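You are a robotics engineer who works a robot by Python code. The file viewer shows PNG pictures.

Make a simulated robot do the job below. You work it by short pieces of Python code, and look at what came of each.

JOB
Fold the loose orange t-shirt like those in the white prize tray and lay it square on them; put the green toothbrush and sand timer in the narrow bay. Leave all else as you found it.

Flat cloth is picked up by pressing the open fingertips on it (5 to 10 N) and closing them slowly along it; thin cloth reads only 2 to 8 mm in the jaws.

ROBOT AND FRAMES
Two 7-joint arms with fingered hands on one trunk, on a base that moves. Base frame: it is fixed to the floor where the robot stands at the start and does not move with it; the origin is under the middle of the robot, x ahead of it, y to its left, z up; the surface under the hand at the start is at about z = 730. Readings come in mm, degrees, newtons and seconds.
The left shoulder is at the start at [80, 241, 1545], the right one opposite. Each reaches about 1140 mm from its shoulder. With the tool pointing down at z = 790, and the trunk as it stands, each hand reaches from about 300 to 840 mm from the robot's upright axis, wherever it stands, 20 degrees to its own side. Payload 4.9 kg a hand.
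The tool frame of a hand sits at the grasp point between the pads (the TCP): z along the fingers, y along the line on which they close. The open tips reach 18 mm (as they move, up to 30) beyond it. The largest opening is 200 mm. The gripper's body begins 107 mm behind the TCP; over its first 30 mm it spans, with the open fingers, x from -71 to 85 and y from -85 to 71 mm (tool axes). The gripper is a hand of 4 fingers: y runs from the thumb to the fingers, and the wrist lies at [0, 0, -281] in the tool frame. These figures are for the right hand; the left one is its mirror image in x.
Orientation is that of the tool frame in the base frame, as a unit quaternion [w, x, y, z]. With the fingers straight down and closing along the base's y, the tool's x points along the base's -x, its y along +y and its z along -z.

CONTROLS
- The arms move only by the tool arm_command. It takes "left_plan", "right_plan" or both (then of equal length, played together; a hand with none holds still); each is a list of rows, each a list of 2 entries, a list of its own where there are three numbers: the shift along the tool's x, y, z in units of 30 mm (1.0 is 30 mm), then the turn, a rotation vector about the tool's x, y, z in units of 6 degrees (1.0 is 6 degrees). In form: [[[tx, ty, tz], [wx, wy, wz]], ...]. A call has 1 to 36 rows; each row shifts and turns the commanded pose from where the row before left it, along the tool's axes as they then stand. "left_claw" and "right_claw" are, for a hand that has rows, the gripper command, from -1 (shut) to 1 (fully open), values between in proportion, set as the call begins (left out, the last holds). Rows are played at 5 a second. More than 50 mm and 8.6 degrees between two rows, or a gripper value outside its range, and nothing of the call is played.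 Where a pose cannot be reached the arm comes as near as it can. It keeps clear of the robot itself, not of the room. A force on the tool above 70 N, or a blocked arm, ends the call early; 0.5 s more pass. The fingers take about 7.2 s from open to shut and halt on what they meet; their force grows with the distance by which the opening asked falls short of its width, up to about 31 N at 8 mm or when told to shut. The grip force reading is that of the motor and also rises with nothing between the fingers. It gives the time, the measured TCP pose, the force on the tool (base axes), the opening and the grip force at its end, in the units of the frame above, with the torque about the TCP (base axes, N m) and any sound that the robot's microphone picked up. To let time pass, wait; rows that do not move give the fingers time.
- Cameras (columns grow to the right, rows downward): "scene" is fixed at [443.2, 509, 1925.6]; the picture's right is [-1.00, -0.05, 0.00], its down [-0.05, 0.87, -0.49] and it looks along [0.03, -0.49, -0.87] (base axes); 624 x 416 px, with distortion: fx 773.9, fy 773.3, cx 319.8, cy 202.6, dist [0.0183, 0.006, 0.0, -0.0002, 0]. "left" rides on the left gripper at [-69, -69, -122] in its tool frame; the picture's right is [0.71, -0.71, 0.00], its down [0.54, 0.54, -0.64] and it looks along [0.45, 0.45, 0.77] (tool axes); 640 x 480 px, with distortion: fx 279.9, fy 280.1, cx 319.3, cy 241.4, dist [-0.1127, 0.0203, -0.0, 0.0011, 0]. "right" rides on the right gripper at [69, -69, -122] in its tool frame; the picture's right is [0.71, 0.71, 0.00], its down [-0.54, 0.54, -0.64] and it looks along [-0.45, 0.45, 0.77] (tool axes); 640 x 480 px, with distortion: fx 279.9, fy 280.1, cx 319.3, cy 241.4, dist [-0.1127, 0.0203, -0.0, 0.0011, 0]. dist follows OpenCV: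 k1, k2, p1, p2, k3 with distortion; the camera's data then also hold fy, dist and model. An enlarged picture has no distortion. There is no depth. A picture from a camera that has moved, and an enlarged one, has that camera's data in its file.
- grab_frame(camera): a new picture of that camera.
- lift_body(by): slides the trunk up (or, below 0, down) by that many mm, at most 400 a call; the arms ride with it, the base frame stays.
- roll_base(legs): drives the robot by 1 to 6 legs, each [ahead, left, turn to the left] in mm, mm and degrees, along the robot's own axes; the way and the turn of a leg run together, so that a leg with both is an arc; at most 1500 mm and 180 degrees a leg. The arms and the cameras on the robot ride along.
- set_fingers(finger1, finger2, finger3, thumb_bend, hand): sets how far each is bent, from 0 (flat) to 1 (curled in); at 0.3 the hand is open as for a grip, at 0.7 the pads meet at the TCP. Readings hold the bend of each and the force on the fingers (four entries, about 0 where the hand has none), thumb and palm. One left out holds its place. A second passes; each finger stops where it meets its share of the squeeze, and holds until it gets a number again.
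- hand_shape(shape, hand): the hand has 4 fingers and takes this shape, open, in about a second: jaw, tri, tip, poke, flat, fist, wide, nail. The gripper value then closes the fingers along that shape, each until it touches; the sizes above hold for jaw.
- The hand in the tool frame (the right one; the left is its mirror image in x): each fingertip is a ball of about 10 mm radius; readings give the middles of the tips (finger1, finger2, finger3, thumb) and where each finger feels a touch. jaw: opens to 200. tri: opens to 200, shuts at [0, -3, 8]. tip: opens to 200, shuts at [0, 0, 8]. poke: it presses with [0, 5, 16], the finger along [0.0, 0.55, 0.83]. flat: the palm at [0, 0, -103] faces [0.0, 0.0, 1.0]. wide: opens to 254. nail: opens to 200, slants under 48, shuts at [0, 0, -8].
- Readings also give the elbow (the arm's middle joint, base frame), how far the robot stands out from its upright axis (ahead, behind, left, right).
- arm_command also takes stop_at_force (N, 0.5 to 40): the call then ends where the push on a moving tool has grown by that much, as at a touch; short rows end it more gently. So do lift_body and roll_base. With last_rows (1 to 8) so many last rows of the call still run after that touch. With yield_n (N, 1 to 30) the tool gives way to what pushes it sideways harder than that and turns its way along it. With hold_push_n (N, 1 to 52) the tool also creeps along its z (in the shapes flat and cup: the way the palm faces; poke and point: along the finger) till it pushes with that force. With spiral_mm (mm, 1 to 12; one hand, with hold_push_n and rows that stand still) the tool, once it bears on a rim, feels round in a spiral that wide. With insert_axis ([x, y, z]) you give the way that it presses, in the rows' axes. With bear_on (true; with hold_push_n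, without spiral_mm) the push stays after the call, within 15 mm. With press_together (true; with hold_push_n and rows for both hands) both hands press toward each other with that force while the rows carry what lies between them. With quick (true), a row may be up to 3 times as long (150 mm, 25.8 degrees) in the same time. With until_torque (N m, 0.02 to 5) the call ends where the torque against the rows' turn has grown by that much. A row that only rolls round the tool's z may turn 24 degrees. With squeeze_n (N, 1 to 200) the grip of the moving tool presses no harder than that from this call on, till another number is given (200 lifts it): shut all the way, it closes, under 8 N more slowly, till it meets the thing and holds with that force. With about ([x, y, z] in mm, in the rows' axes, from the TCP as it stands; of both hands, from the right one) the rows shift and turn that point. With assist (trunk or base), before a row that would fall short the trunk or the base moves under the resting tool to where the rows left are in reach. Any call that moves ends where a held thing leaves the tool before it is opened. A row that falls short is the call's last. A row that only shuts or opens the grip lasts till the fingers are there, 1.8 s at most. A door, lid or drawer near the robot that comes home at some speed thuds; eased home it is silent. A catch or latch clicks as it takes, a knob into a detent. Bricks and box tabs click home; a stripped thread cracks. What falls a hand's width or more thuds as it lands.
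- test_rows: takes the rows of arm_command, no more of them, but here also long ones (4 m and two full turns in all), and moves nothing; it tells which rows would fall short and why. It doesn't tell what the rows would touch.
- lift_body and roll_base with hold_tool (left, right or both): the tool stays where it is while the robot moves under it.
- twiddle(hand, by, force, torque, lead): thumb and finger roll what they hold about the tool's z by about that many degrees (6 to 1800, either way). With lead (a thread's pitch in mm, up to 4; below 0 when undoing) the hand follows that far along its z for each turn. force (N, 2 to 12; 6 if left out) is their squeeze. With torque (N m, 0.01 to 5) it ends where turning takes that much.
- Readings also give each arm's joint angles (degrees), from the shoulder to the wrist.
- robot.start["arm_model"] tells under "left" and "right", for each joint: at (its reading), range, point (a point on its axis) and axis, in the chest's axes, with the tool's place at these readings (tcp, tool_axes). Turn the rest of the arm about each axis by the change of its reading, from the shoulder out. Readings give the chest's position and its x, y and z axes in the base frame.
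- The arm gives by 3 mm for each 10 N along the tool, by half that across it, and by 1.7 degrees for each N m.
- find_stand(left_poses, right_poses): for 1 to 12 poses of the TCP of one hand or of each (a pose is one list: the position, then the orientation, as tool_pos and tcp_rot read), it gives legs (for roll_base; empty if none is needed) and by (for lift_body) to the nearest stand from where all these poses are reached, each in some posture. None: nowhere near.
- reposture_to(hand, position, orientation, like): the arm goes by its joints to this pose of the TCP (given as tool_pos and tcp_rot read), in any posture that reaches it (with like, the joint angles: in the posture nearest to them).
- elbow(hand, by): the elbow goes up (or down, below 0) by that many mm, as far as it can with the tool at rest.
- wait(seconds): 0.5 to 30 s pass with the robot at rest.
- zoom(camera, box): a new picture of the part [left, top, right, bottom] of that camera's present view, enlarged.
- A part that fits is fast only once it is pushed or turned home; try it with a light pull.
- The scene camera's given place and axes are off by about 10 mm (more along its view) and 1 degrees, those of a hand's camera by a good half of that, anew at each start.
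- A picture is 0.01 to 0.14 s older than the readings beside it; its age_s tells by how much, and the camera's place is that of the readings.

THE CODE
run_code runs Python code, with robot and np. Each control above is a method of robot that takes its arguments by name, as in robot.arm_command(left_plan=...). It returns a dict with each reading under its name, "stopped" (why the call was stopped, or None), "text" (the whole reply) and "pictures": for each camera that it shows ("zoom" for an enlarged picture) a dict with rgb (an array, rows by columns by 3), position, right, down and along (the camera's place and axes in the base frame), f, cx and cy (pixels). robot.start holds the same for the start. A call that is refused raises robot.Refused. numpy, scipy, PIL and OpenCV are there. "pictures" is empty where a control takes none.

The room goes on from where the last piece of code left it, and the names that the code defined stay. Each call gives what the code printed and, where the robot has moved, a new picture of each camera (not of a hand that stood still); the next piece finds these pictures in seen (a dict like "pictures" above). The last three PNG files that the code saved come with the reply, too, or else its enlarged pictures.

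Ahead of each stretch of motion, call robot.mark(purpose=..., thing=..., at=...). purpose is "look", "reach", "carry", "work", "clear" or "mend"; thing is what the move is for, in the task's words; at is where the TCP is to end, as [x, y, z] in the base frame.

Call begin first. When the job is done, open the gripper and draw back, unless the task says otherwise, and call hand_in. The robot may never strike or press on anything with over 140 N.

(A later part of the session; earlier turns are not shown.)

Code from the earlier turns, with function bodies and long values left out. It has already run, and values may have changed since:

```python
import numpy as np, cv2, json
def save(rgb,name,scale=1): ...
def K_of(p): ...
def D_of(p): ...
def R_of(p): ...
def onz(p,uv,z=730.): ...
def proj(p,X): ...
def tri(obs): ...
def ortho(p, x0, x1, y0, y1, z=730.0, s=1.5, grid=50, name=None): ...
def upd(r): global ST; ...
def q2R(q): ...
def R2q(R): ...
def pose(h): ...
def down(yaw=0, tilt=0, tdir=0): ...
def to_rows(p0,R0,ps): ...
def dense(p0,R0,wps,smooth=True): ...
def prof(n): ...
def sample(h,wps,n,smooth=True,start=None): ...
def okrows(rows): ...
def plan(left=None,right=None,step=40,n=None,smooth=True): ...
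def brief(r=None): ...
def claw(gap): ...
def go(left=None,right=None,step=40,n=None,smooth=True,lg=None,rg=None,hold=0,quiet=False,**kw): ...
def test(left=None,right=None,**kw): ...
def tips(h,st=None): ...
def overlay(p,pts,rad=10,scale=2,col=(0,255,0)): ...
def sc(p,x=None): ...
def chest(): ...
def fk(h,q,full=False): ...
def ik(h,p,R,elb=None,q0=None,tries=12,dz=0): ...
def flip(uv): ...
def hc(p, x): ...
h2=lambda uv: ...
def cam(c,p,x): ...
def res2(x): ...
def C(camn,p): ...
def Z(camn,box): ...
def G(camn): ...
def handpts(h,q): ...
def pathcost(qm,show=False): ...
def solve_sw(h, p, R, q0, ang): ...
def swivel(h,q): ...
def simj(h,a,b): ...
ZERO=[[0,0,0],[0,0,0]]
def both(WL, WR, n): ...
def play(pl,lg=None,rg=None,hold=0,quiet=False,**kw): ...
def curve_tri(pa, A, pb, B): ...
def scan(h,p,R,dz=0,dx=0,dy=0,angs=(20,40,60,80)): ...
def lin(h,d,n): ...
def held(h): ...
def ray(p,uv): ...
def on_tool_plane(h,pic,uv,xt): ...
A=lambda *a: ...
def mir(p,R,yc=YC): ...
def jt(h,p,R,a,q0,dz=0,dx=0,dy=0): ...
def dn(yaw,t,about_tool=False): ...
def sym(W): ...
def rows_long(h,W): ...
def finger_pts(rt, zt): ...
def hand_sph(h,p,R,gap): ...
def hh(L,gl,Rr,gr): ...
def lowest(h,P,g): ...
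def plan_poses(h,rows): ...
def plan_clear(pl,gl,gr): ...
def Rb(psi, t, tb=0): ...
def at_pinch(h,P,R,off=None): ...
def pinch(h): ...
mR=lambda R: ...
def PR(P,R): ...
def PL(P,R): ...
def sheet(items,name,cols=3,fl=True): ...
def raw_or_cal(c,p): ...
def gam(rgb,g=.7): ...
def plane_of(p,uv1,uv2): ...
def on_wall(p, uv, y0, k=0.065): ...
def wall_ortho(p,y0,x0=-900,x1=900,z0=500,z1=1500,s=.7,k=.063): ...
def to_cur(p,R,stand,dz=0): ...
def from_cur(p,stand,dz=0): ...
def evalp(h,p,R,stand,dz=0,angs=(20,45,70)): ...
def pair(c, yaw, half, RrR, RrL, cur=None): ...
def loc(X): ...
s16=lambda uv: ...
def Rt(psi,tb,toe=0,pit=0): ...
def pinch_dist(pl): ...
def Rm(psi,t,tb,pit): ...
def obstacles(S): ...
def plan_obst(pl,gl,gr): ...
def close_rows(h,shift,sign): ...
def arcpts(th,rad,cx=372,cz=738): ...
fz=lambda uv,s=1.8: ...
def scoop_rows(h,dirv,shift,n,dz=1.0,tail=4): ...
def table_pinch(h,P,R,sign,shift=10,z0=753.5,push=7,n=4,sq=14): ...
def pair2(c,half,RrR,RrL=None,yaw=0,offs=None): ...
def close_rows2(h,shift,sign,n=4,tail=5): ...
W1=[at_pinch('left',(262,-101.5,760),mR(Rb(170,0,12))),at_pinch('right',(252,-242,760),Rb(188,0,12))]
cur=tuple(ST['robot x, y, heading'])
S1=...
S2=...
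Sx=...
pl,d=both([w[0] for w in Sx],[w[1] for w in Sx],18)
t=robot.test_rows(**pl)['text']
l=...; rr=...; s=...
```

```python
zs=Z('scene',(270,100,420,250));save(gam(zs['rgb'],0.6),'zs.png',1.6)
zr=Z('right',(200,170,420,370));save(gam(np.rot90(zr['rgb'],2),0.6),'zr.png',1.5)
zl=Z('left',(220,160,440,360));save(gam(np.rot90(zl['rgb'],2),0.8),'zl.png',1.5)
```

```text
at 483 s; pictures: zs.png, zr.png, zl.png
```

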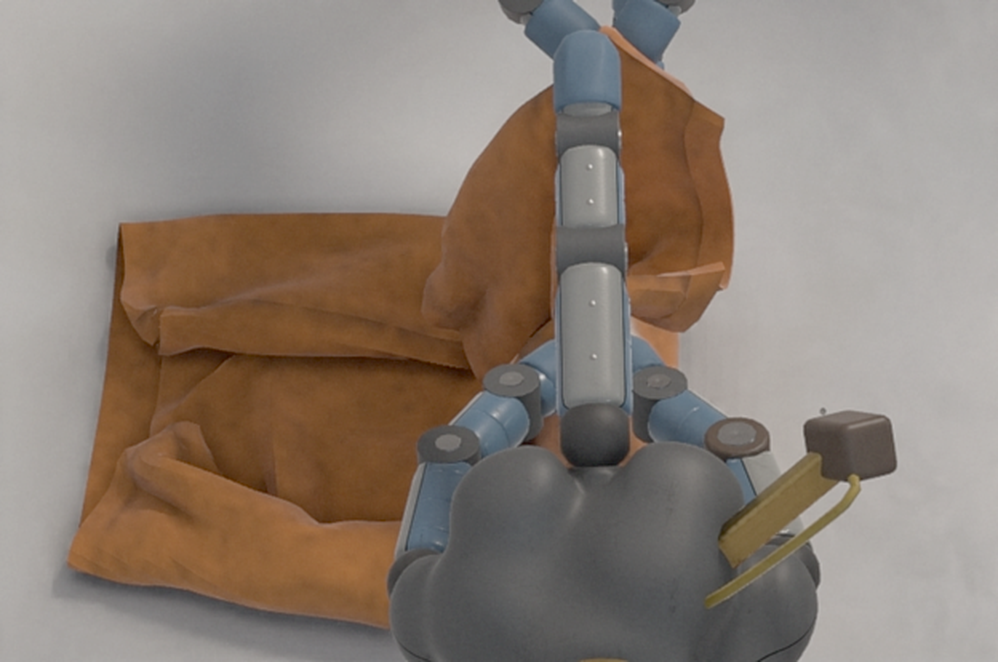

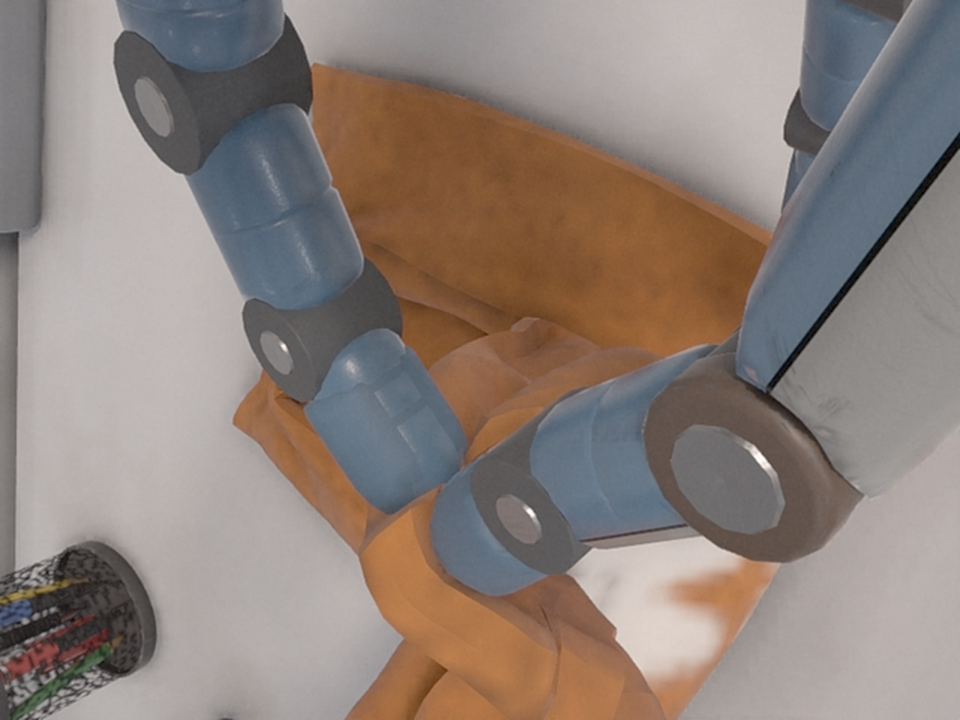

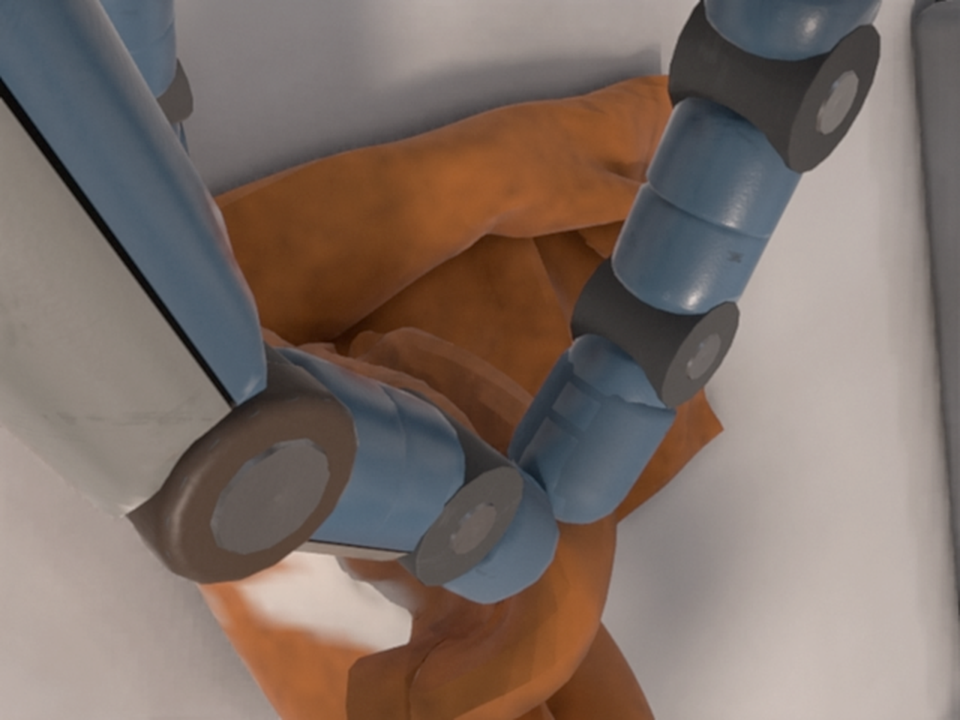

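```python
S2=[pair2((466,-172,890),72,Rt(54,61)),pair2((524,-173,852),73,Rt(28,56)),pair2((556,-174,815),73,Rt(8,50)),pair2((570,-174,790),73,Rt(0,44))]
pl,d=both([w[0] for w in S2],[w[1] for w in S2],14)
print(len(pl['left_plan']),min(plan_clear(pl,0,4)),plan_obst(pl,0,4),pinch_dist(pl))
t=robot.test_rows(**pl)['text'];print(t)
if t.startswith('every row'):
    play(pl);print(held('left'),held('right'),pinch('left').round(),pinch('right').round())
    s=Z('scene',(220,90,520,290));rr=G('right');l=G('left')
    save(gam(ortho(s,320,670,-350,0,z=755,s=2.6,grid=50),0.7),'o.png')
    save(gam(np.rot90(rr['rgb'],2),0.7),'r.png',1.6);save(gam(np.rot90(l['rgb'],2),0.9),'l.png',1.6)
```

```text
14 (29, 's-', 's+') {'left': {'caltop': 72, 'timer': 56, 'pens': 31, 'back': 52, 'table': 43}, 'right': {'back': 48, 'table': 43}} [142, 142, 143, 143, 144, 145, 145, 146, 146, 146, 146, 146, 146, 146]
every row is in reach
left fingertips at the last pose, as now bent (base frame): [[694.0, -100.0, 794.0], [570.0, -95.0, 783.0], [455.0, -101.0, 793.0], [570.0, -108.0, 794.0]]
right fingertips at the last pose, as now bent (base frame): [[685.0, -243.0, 795.0], [570.0, -254.0, 785.0], [454.0, -244.0, 795.0], [570.0, -239.0, 797.0]]
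left p [570.1 -96.5 796.3] z [-0.   -0.69 -0.72] y [ 0.    0.72 -0.69] F [-0.5, 1.3, 1.2] gap 0.0 grip 14.1 J [25.7, 63.5, -111.6, 47.5, 138.0, -47.5, 83.0] elb [245.0, 229.0, 1232.0]
right p [ 569.7 -247.9  798.6] z [-0.    0.7  -0.72] y [ 0.   -0.72 -0.7 ] F [-1.0, -0.8, 0.8] gap 3.5 grip 14.2 J [30.0, 63.0, -110.1, 47.4, 135.8, -50.8, 81.2] elb [233.0, -551.0, 1230.0]
t 486.0 stopped None chest [-198.2, -148.6, 1445.0]
  > left joints allow a turn about the tool's z of: [260.0, -100.0]
  > right joints allow a turn about the tool's z of: [100.0, -260.0]
(17.9, [1.0, 12.0, 9.0], [0.0, -6.0, 9.0], 14.1) (19.0, [-0.0, 14.0, 6.0], [0.0, -5.0, 9.0], 14.2) [ 570. -101.  788.] [ 570. -246.  790.]
at 486 s; pictures: scene, right, left, o.png, r.png, l.png
```

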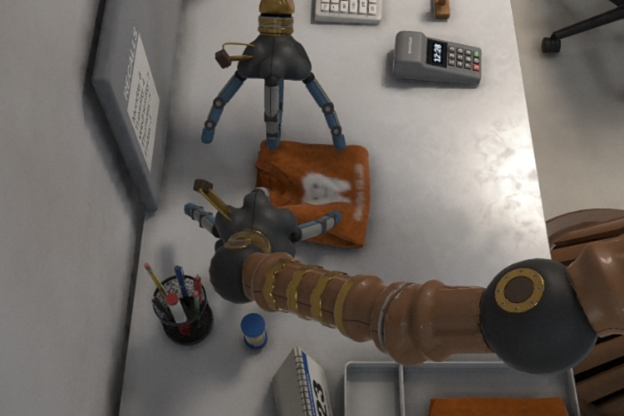

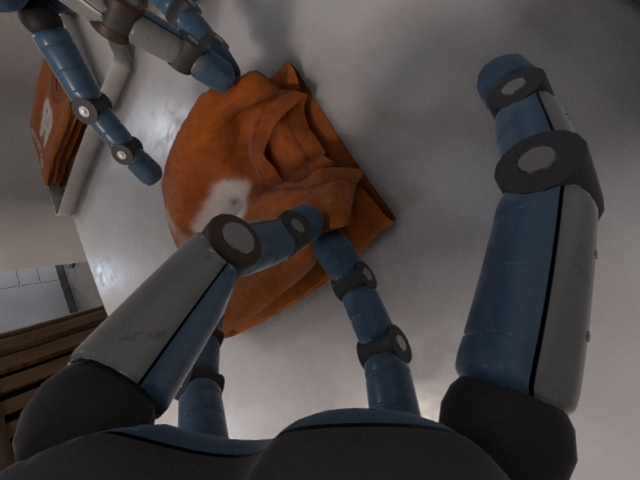

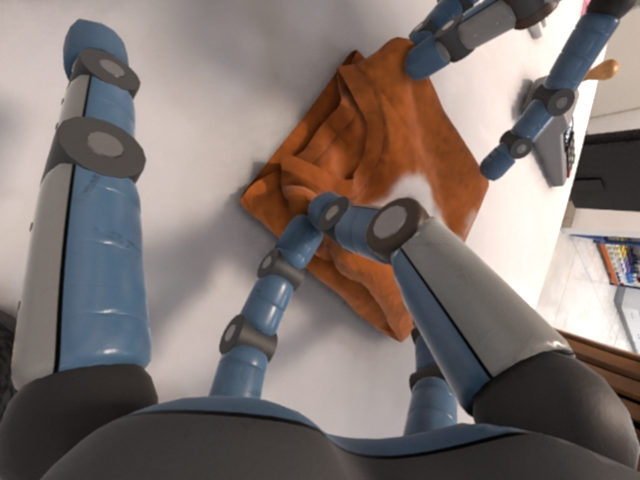

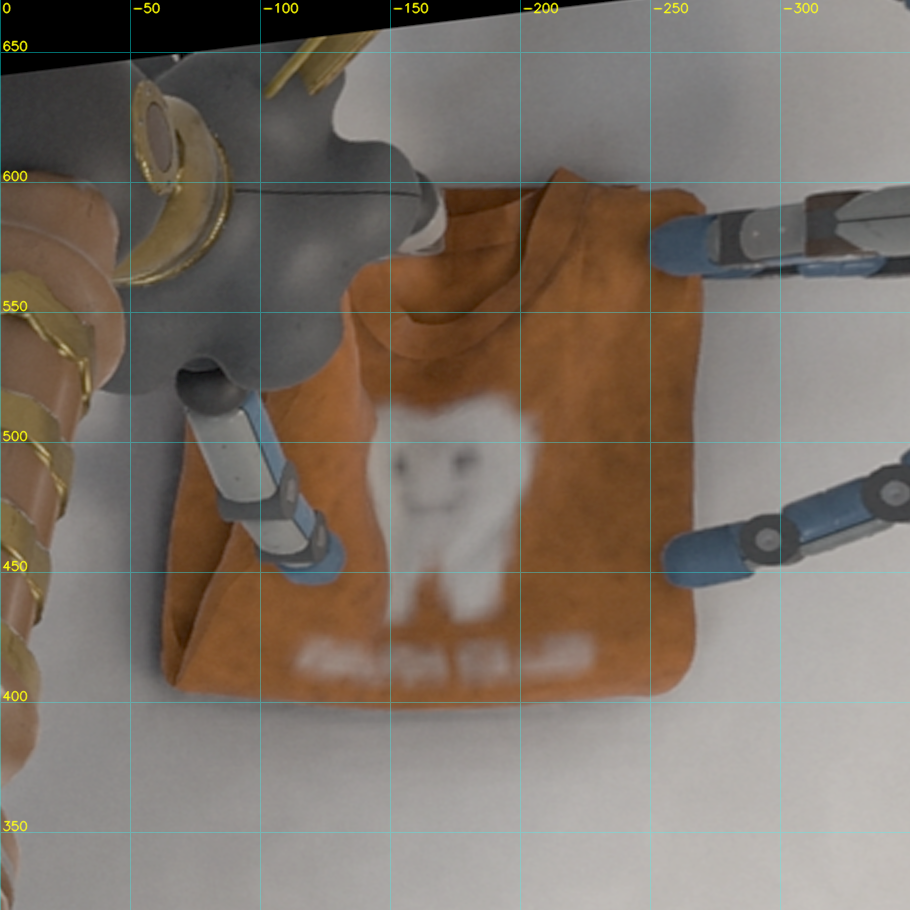

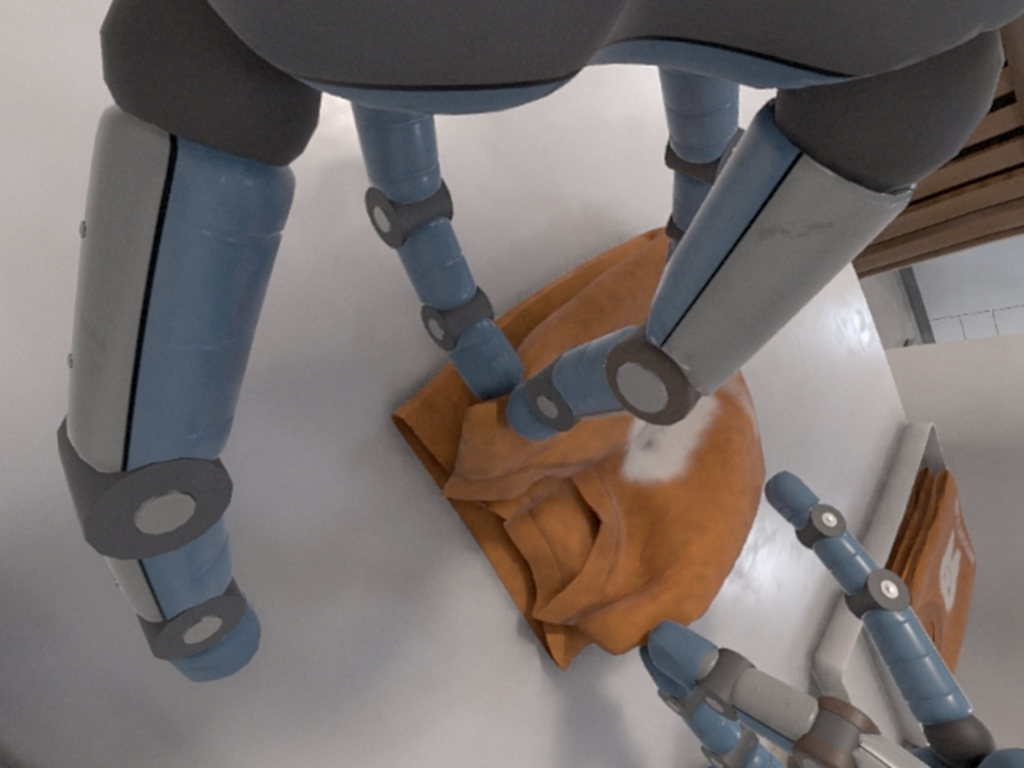

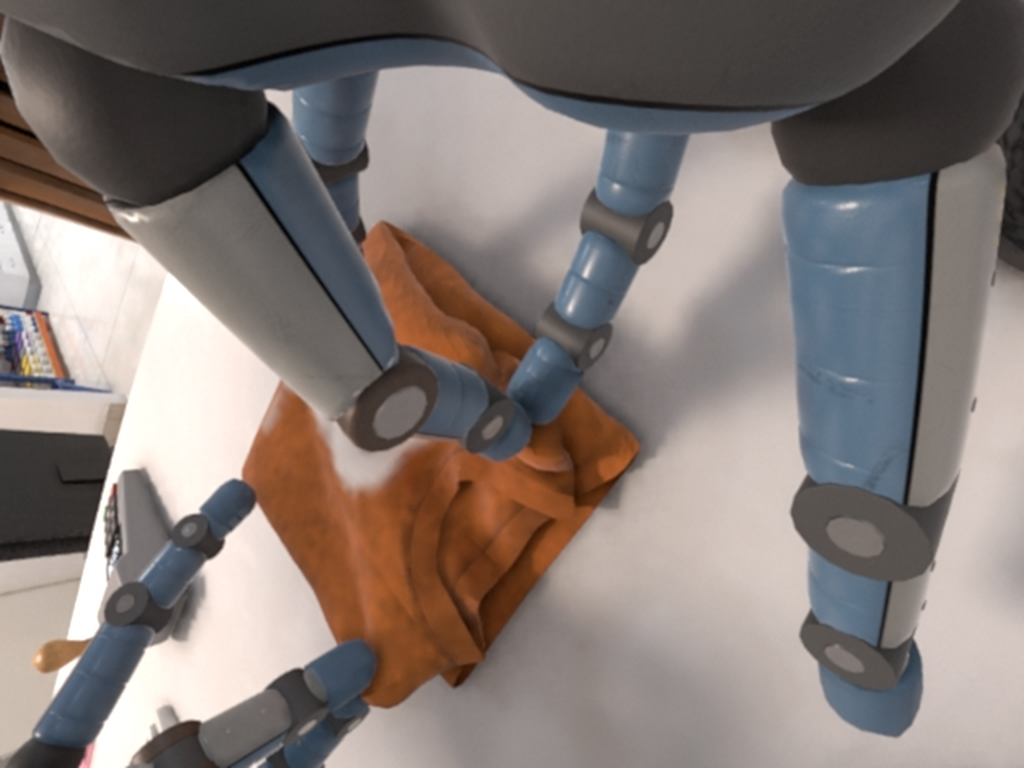

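```python
S3_=[pair2((572,-172,780),79,Rt(0,42)),pair2((573,-171,770),82.5,Rt(0,40))]
pl,d=both([w[0] for w in S3_],[w[1] for w in S3_],5)
print(plan_obst(pl,0,4),pinch_dist(pl))
play(pl);print(held('left'),held('right'),pinch('left').round(),pinch('right').round())
s=Z('scene',(220,110,420,270));rr=G('right');l=G('left')
save(gam(ortho(s,350,670,-330,-10,z=757,s=2.8,grid=50),0.7),'o.png')
save(gam(np.rot90(rr['rgb'],2),0.7),'r.png',1.6);save(gam(np.rot90(l['rgb'],2),0.9),'l.png',1.6)
```

```text
{'left': {'caltop': 79, 'timer': 42, 'pens': 25, 'back': 49, 'table': 25}, 'right': {'back': 45, 'table': 23}} [150, 156, 160, 163, 165]
left p [572.9 -85.9 778.8] z [ 0.   -0.64 -0.77] y [-0.    0.77 -0.64] F [0.0, 0.9, 1.9] gap 0.0 grip 14.3 J [24.2, 63.8, -113.2, 45.7, 135.9, -46.6, 85.4] elb [249.0, 220.0, 1233.0]
right p [ 572.7 -255.1  779.3] z [ 0.    0.64 -0.76] y [-0.   -0.76 -0.64] F [-0.2, -0.3, -1.9] gap 3.5 grip 13.9 J [28.1, 63.1, -111.4, 45.3, 133.6, -49.7, 83.2] elb [238.0, -540.0, 1229.0]
t 488.4 stopped None chest [-197.9, -148.5, 1445.0]
  > left joints allow a turn about the tool's z of: [260.0, -90.0]
  > right joints allow a turn about the tool's z of: [100.0, -260.0]
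(14.1, [1.0, 10.0, 8.0], [-0.0, -4.0, 8.0], 14.3) (19.0, [-0.0, 14.0, 6.0], [0.0, -5.0, 9.0], 13.9) [573. -89. 771.] [ 573. -254.  771.]
at 489 s; pictures: scene, right, left, o.png, r.png, l.png
```

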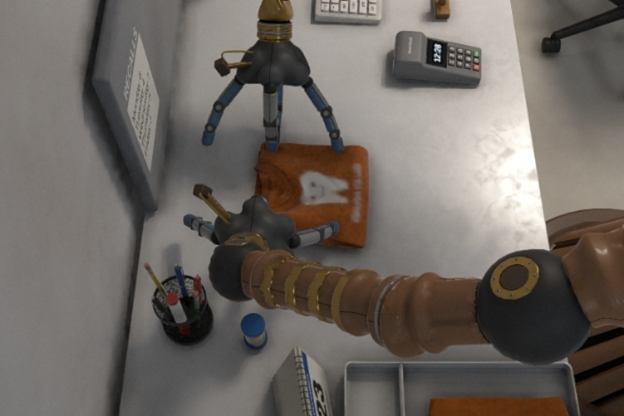

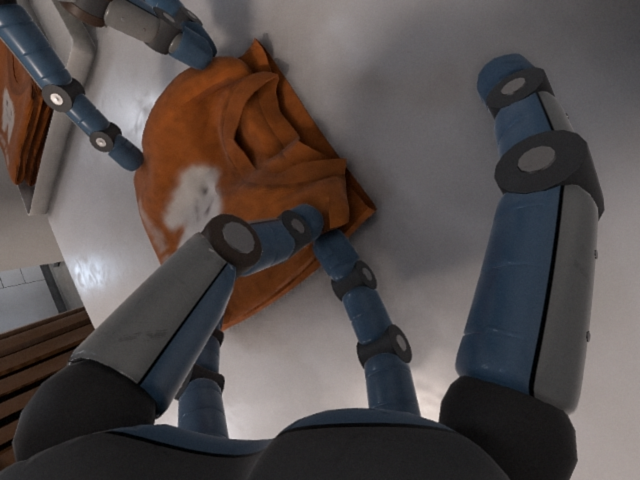

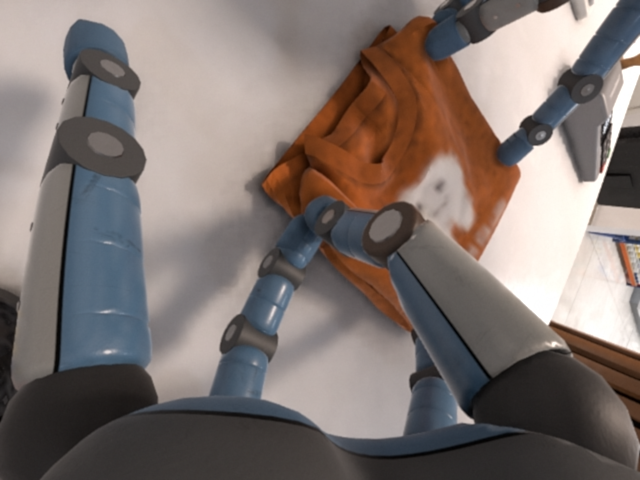

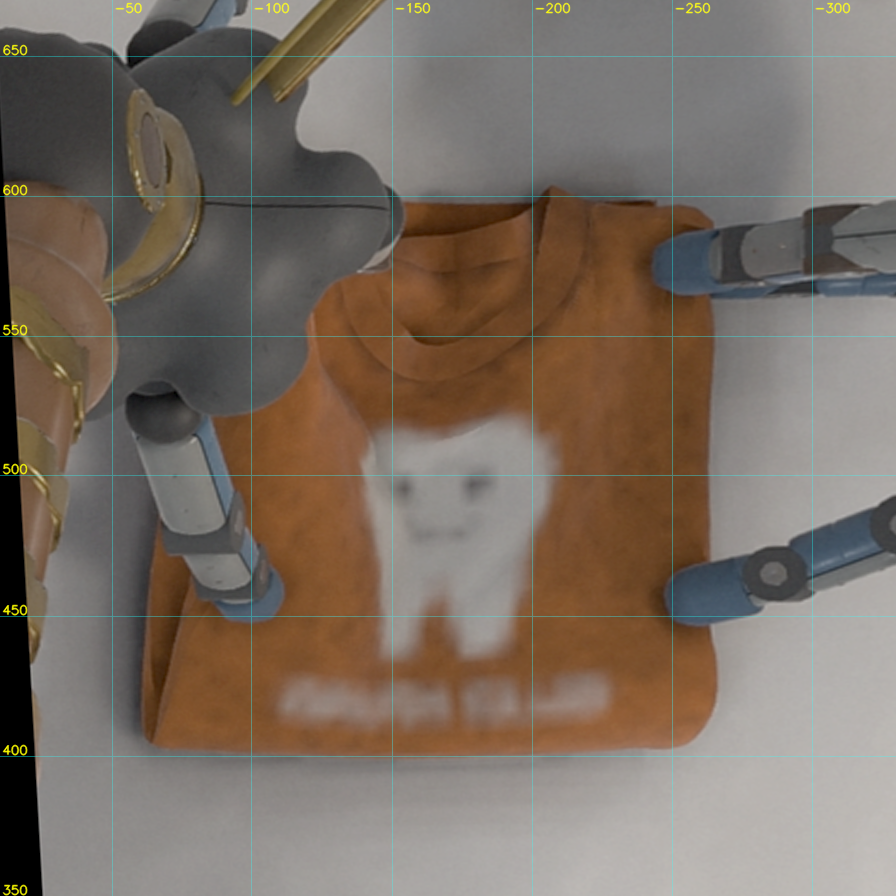

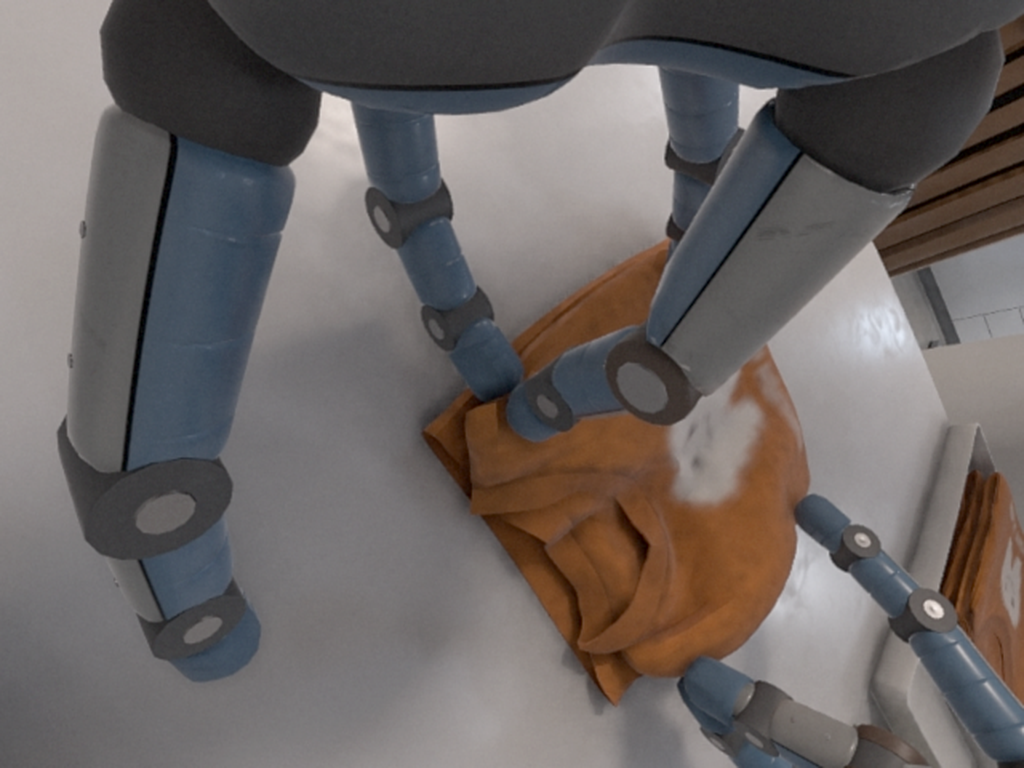

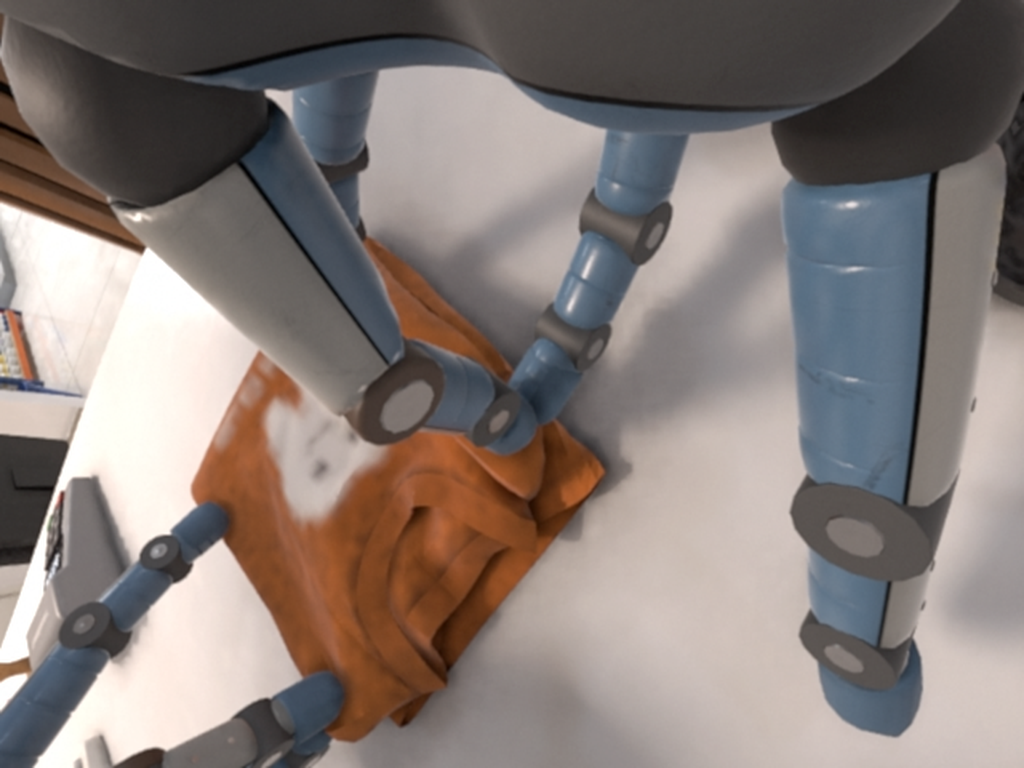

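```python
oc=(0,0,8)
pL,RL_=pose('left');pR,RR_=pose('right')
WL=[(pL+A(0,14,3),RL_),(pL+A(-6,24,28),RL_),at_pinch('left',(520,-45,850),mR(Rb(35,0,22)),off=oc),at_pinch('left',(470,-30,870),mR(Rb(100,0,10)),off=oc),at_pinch('left',(500,-30,850),mR(Rb(167,0,12)),off=oc)]
WR=[(pR+A(0,-16,2),RR_),(pR+A(-2,-28,26),RR_),at_pinch('right',(550,-320,840),Rb(40,0,22),off=oc),at_pinch('right',(545,-350,860),Rb(115,0,10),off=oc),at_pinch('right',(545,-320,835),Rb(190,0,12),off=oc)]
pl,d=both(WL,WR,28)
print(len(pl['left_plan']),min(plan_clear(pl,26,26)),plan_obst(pl,26,26))
t=robot.test_rows(**pl)['text'];print(t)
```

```text
28 (43, 's-', 's+') {'left': {'cal': 65, 'calmid': 33, 'caltop': 26, 'timer': 34, 'pens': 16, 'back': 23, 'table': 19}, 'right': {'term': 75, 'back': 23, 'table': 19}}
every row is in reach
left fingertips at the last pose, as now bent (base frame): [[379.0, -55.0, 861.0], [503.0, -39.0, 852.0], [612.0, -4.0, 846.0], [499.0, -25.0, 850.0]]
right fingertips at the last pose, as now bent (base frame): [[432.0, -340.0, 833.0], [543.0, -306.0, 840.0], [660.0, -300.0, 841.0], [546.0, -324.0, 834.0]]
at 491 s; pictures: scene
```

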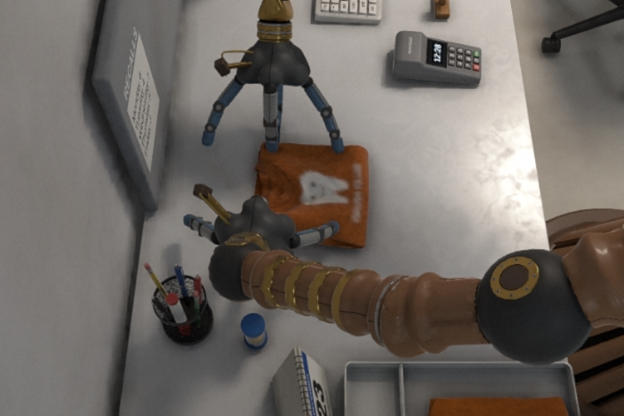

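```python
WL=[(pL+A(-3,7,6),RL_),(pL+A(-22,10,36),mR(Rb(4,0,36))),at_pinch('left',(500,-62,850),mR(Rb(38,0,20)),off=oc),at_pinch('left',(465,-50,870),mR(Rb(100,0,8)),off=oc),at_pinch('left',(500,-45,845),mR(Rb(167,0,10)),off=oc)]
pl,d=both(WL,WR,27)
print(len(pl['left_plan']),min(plan_clear(pl,26,26)),plan_obst(pl,26,26))
t=robot.test_rows(**pl)['text'];print(t.split('\n')[0])
if t.startswith('every row') and min(plan_clear(pl,26,26))[0]>15:
    robot.mark(purpose='clear',thing='shoulders of the folded orange t-shirt',at=WR[-1][0].round().tolist())
    pl={k:[ZERO]*1+v for k,v in pl.items()}
    play(pl,lg=26,rg=26)
    s=Z('scene',(220,110,420,270));rr=G('right');l=G('left')
    save(gam(ortho(s,350,670,-330,-10,z=750,s=2.8,grid=50),0.7),'o.png')
    save(gam(np.rot90(rr['rgb'],2),0.7),'r.png',1.6);save(gam(np.rot90(l['rgb'],2),0.9),'l.png',1.6)
```

```text
27 (35, 's-', 's+') {'left': {'calmid': 53, 'caltop': 46, 'timer': 41, 'pens': 23, 'back': 26, 'table': 23}, 'right': {'term': 75, 'back': 23, 'table': 19}}
every row is in reach
left p [500.1 -42.6 853.2] z [-0.01 -0.18 -0.98] y [ 0.22 -0.96  0.17] F [1.0, 0.1, -0.4] gap 24.3 grip 0.0 J [27.9, 83.6, -124.5, 82.7, 94.8, -46.7, -24.4] elb [280.0, 270.0, 1372.0]
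right p [ 546.  -321.9  842.9] z [-0.    0.21 -0.98] y [-0.17  0.96  0.2 ] F [-0.4, -1.8, 0.3] gap 26.9 grip 0.0 J [33.2, 78.2, -118.6, 73.1, 96.8, -51.7, -62.0] elb [257.0, -596.0, 1334.0]
t 501.3 stopped None chest [-197.9, -148.6, 1444.8]
  > left joints allow a turn about the tool's z of: [140.0, -210.0]
  > right joints allow a turn about the tool's z of: [250.0, -100.0]
at 501 s; pictures: scene, right, left, o.png, r.png, l.png
```

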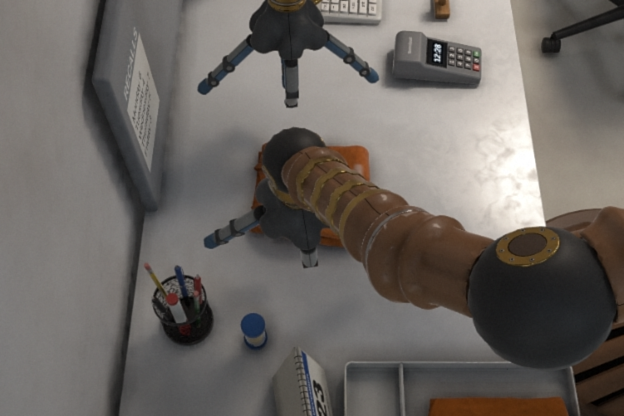

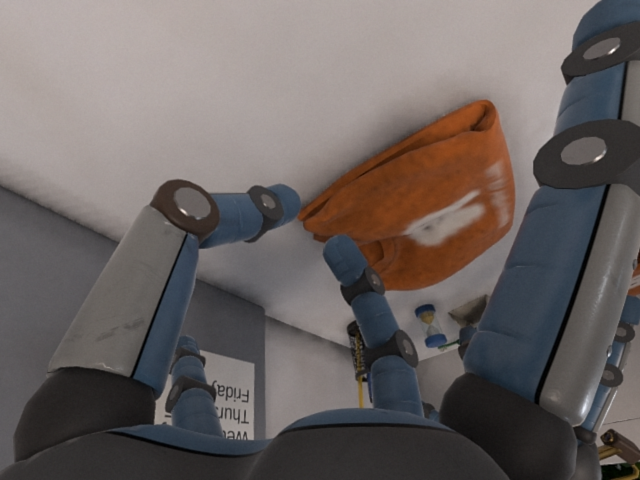

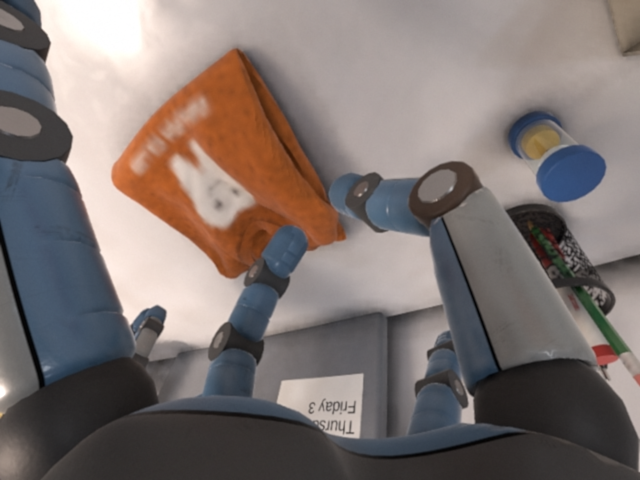

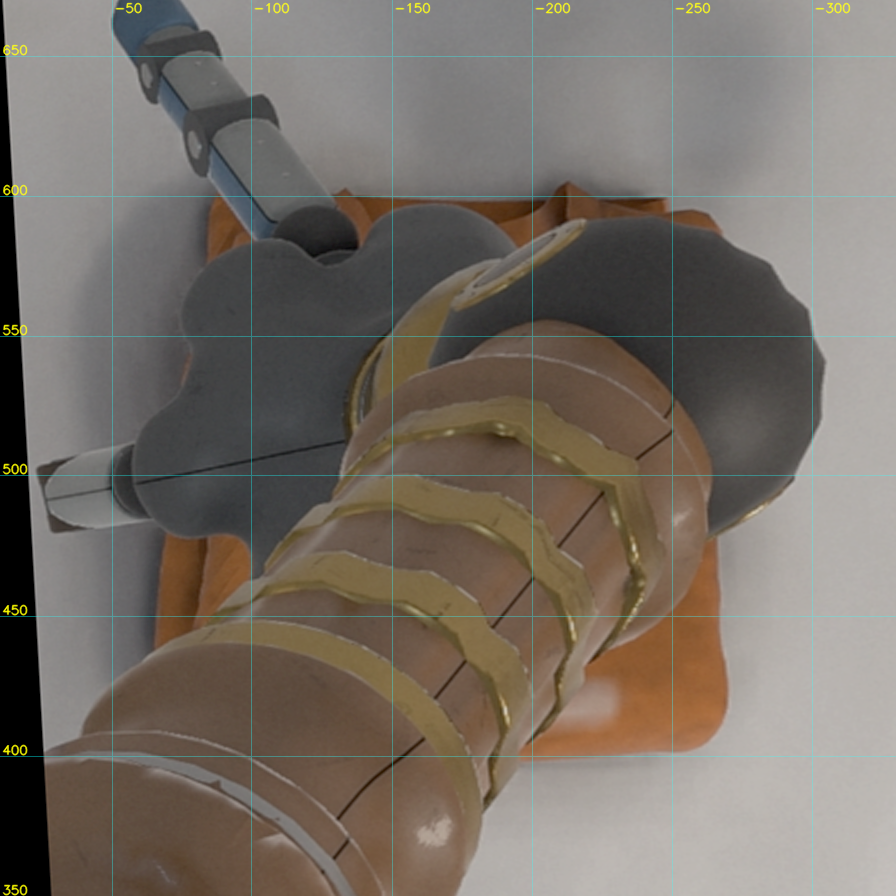

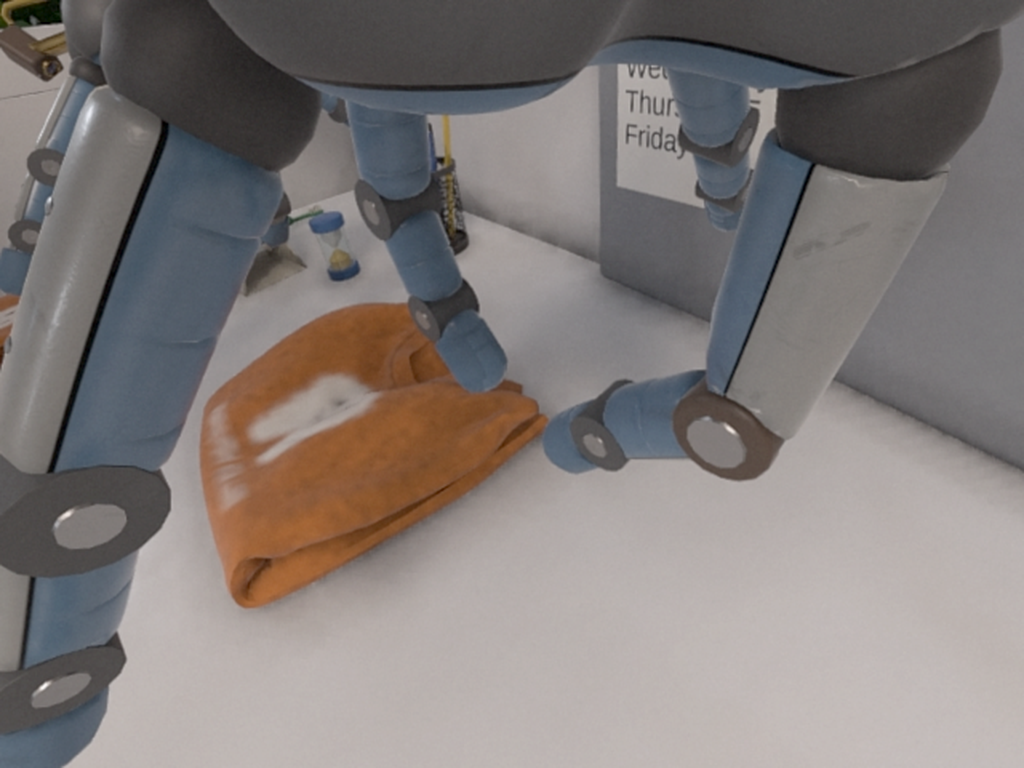

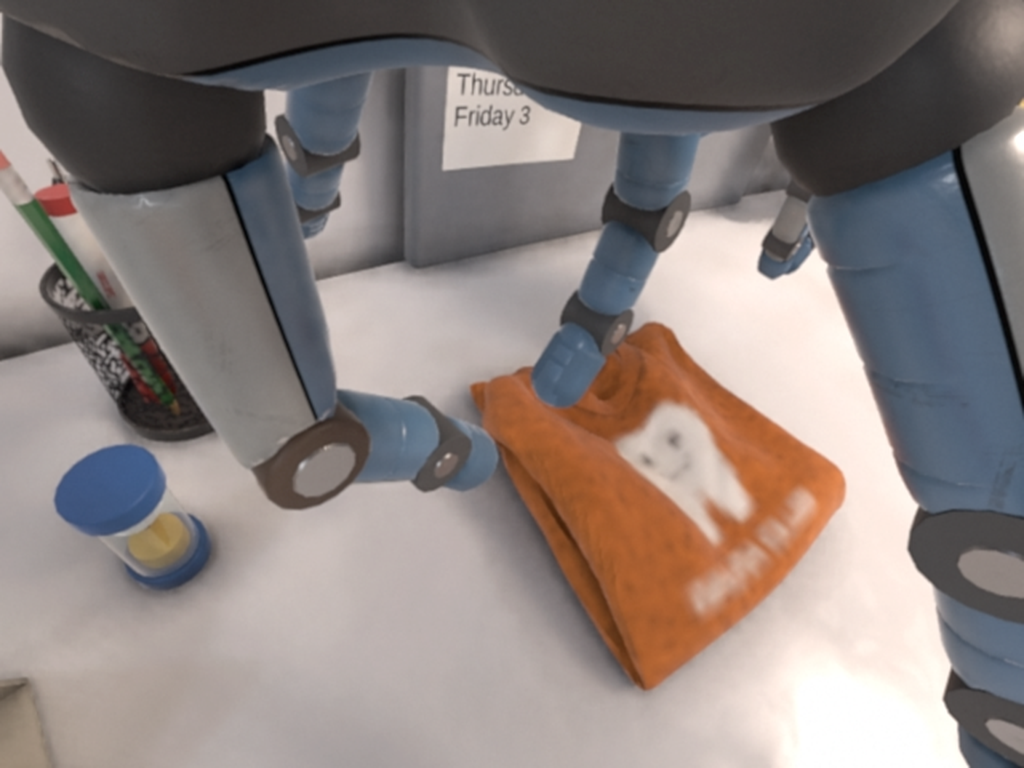

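```python
zl=Z('left',(90,30,370,300));zr=Z('right',(270,80,540,310))
save(gam(ortho(zl,380,630,-290,-40,z=748,s=3.8,grid=20),0.9),'o.png')
save(gam(ortho(zr,380,630,-290,-40,z=748,s=3.8,grid=20),0.7),'o2.png')
zs=Z('scene',(400,360,600,416));save(gam(zs['rgb'],0.7),'zs.png',1.5)
```

```text
at 501 s; pictures: o.png, o2.png, zs.png
```

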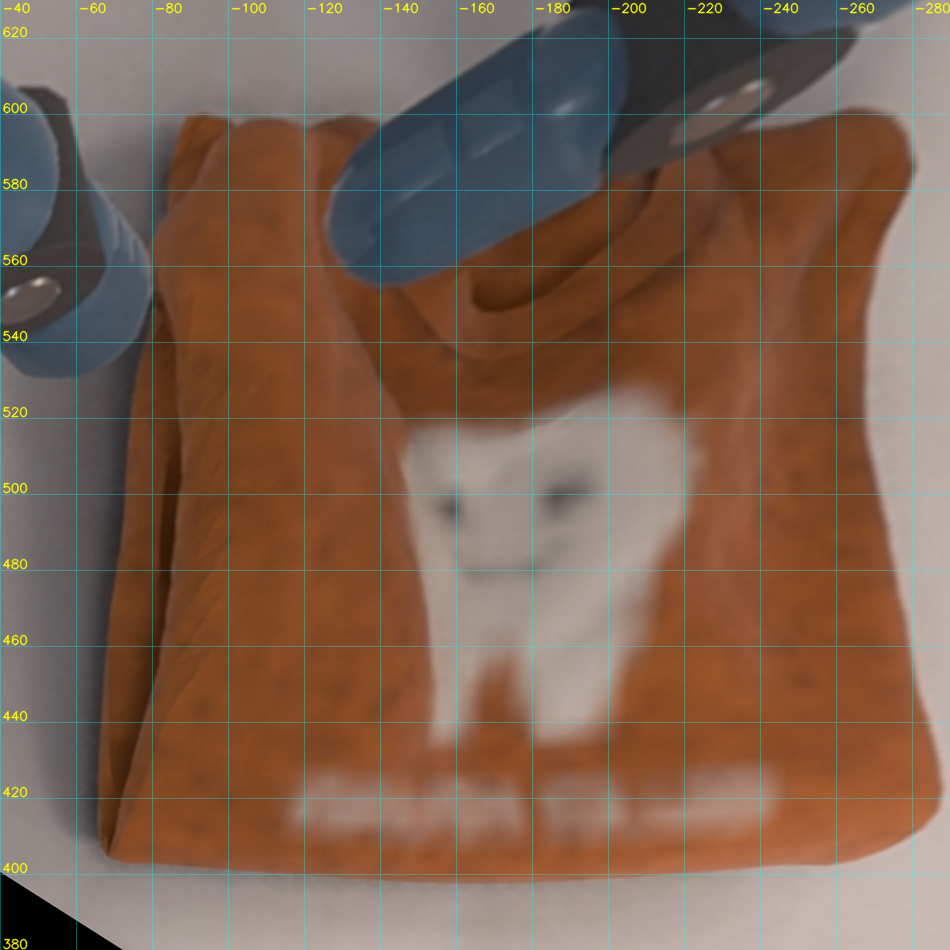

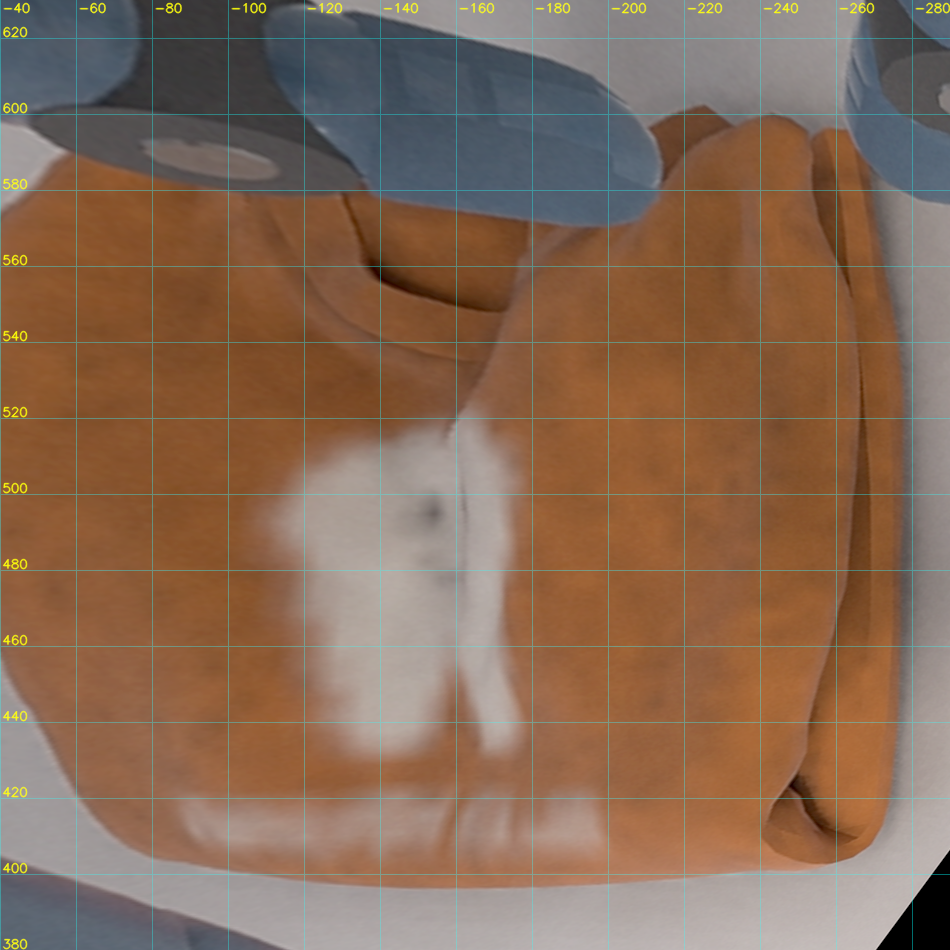

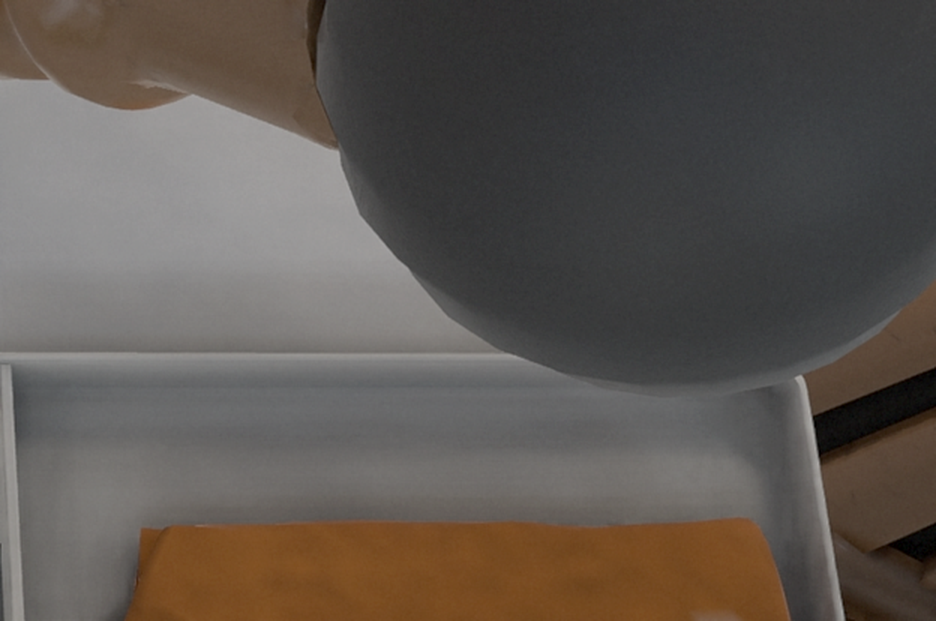

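```python
oc=(0,0,8)
RLp=mR(Rb(170,0,3));RRp=Rb(190,0,3)
WL=[at_pinch('left',(560,-78,808),mR(Rb(169,0,5)),off=oc),at_pinch('left',(570,-87,785),RLp,off=oc),at_pinch('left',(570,-87.5,747),RLp,off=oc)]
WR=[at_pinch('right',(567,-268,805),Rb(190,0,6),off=oc),at_pinch('right',(571,-253,785),RRp,off=oc),at_pinch('right',(571,-252.5,747),RRp,off=oc)]
pl,d=both(WL,WR,10)
print(min(plan_clear(pl,39,30)),plan_obst(pl,39,30))
t=robot.test_rows(**pl)['text'];print(t)
if t.startswith('every row') and min(plan_clear(pl,39,30))[0]>8:
    robot.mark(purpose='reach',thing='open-end corners of the folded orange t-shirt',at=[570,-170,752])
    play(pl,lg=39,rg=31,quiet=True)
    r=upd(robot.arm_command(left_plan=[ZERO]*5,right_plan=[ZERO]*5,hold_push_n=7));brief(r)
    print(tips('left')[[1,3]].round(1),tips('right')[[1,3]].round(1))
    zl=Z('left',(170,90,470,315));save(gam(np.rot90(zl['rgb'],2),0.9),'zl.png',1.4)
    zr=Z('right',(170,90,470,315));save(gam(np.rot90(zr['rgb'],2),0.7),'zr.png',1.4)
```

```text
(19, 'f2', 'f2') {'left': {'pens': 36, 'back': 24, 'table': 4}, 'right': {'back': 23, 'table': 4}}
every row is in reach
left fingertips at the last pose, as now bent (base frame): [[426.0, -112.0, 770.0], [574.0, -109.0, 749.0], [712.0, -61.0, 766.0], [566.0, -65.0, 747.0]]
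right fingertips at the last pose, as now bent (base frame): [[427.0, -279.0, 766.0], [566.0, -229.0, 749.0], [714.0, -227.0, 770.0], [574.0, -274.0, 746.0]]
left p [570.9 -88.3 752.4] z [ 0.   -0.06 -1.  ] y [ 0.18 -0.98  0.06] F [-1.3, -0.8, 6.8] gap 39.0 grip 0.0 J [9.1, 70.4, -121.4, 47.6, 99.1, -51.4, -39.7] elb [288.0, 124.0, 1276.0]
right p [ 570.2 -252.1  755.7] z [-0.    0.06 -1.  ] y [-0.18  0.98  0.06] F [-0.3, -1.7, 7.1] gap 30.7 grip 0.0 J [14.9, 70.4, -119.9, 51.4, 95.4, -52.4, -61.1] elb [284.0, -461.0, 1276.0]
t 505.3 stopped None chest [-199.1, -148.5, 1445.5]
  > left joints allow a turn about the tool's z of: [130.0, -220.0]
  > right joints allow a turn about the tool's z of: [240.0, -110.0]
[[ 575.1 -116.8  747. ]
 [ 565.3  -61.1  742.8]] [[ 565.8 -227.8  749.2]
 [ 574.9 -276.2  745.8]]
at 505 s; pictures: scene, right, left, zl.png, zr.png
```

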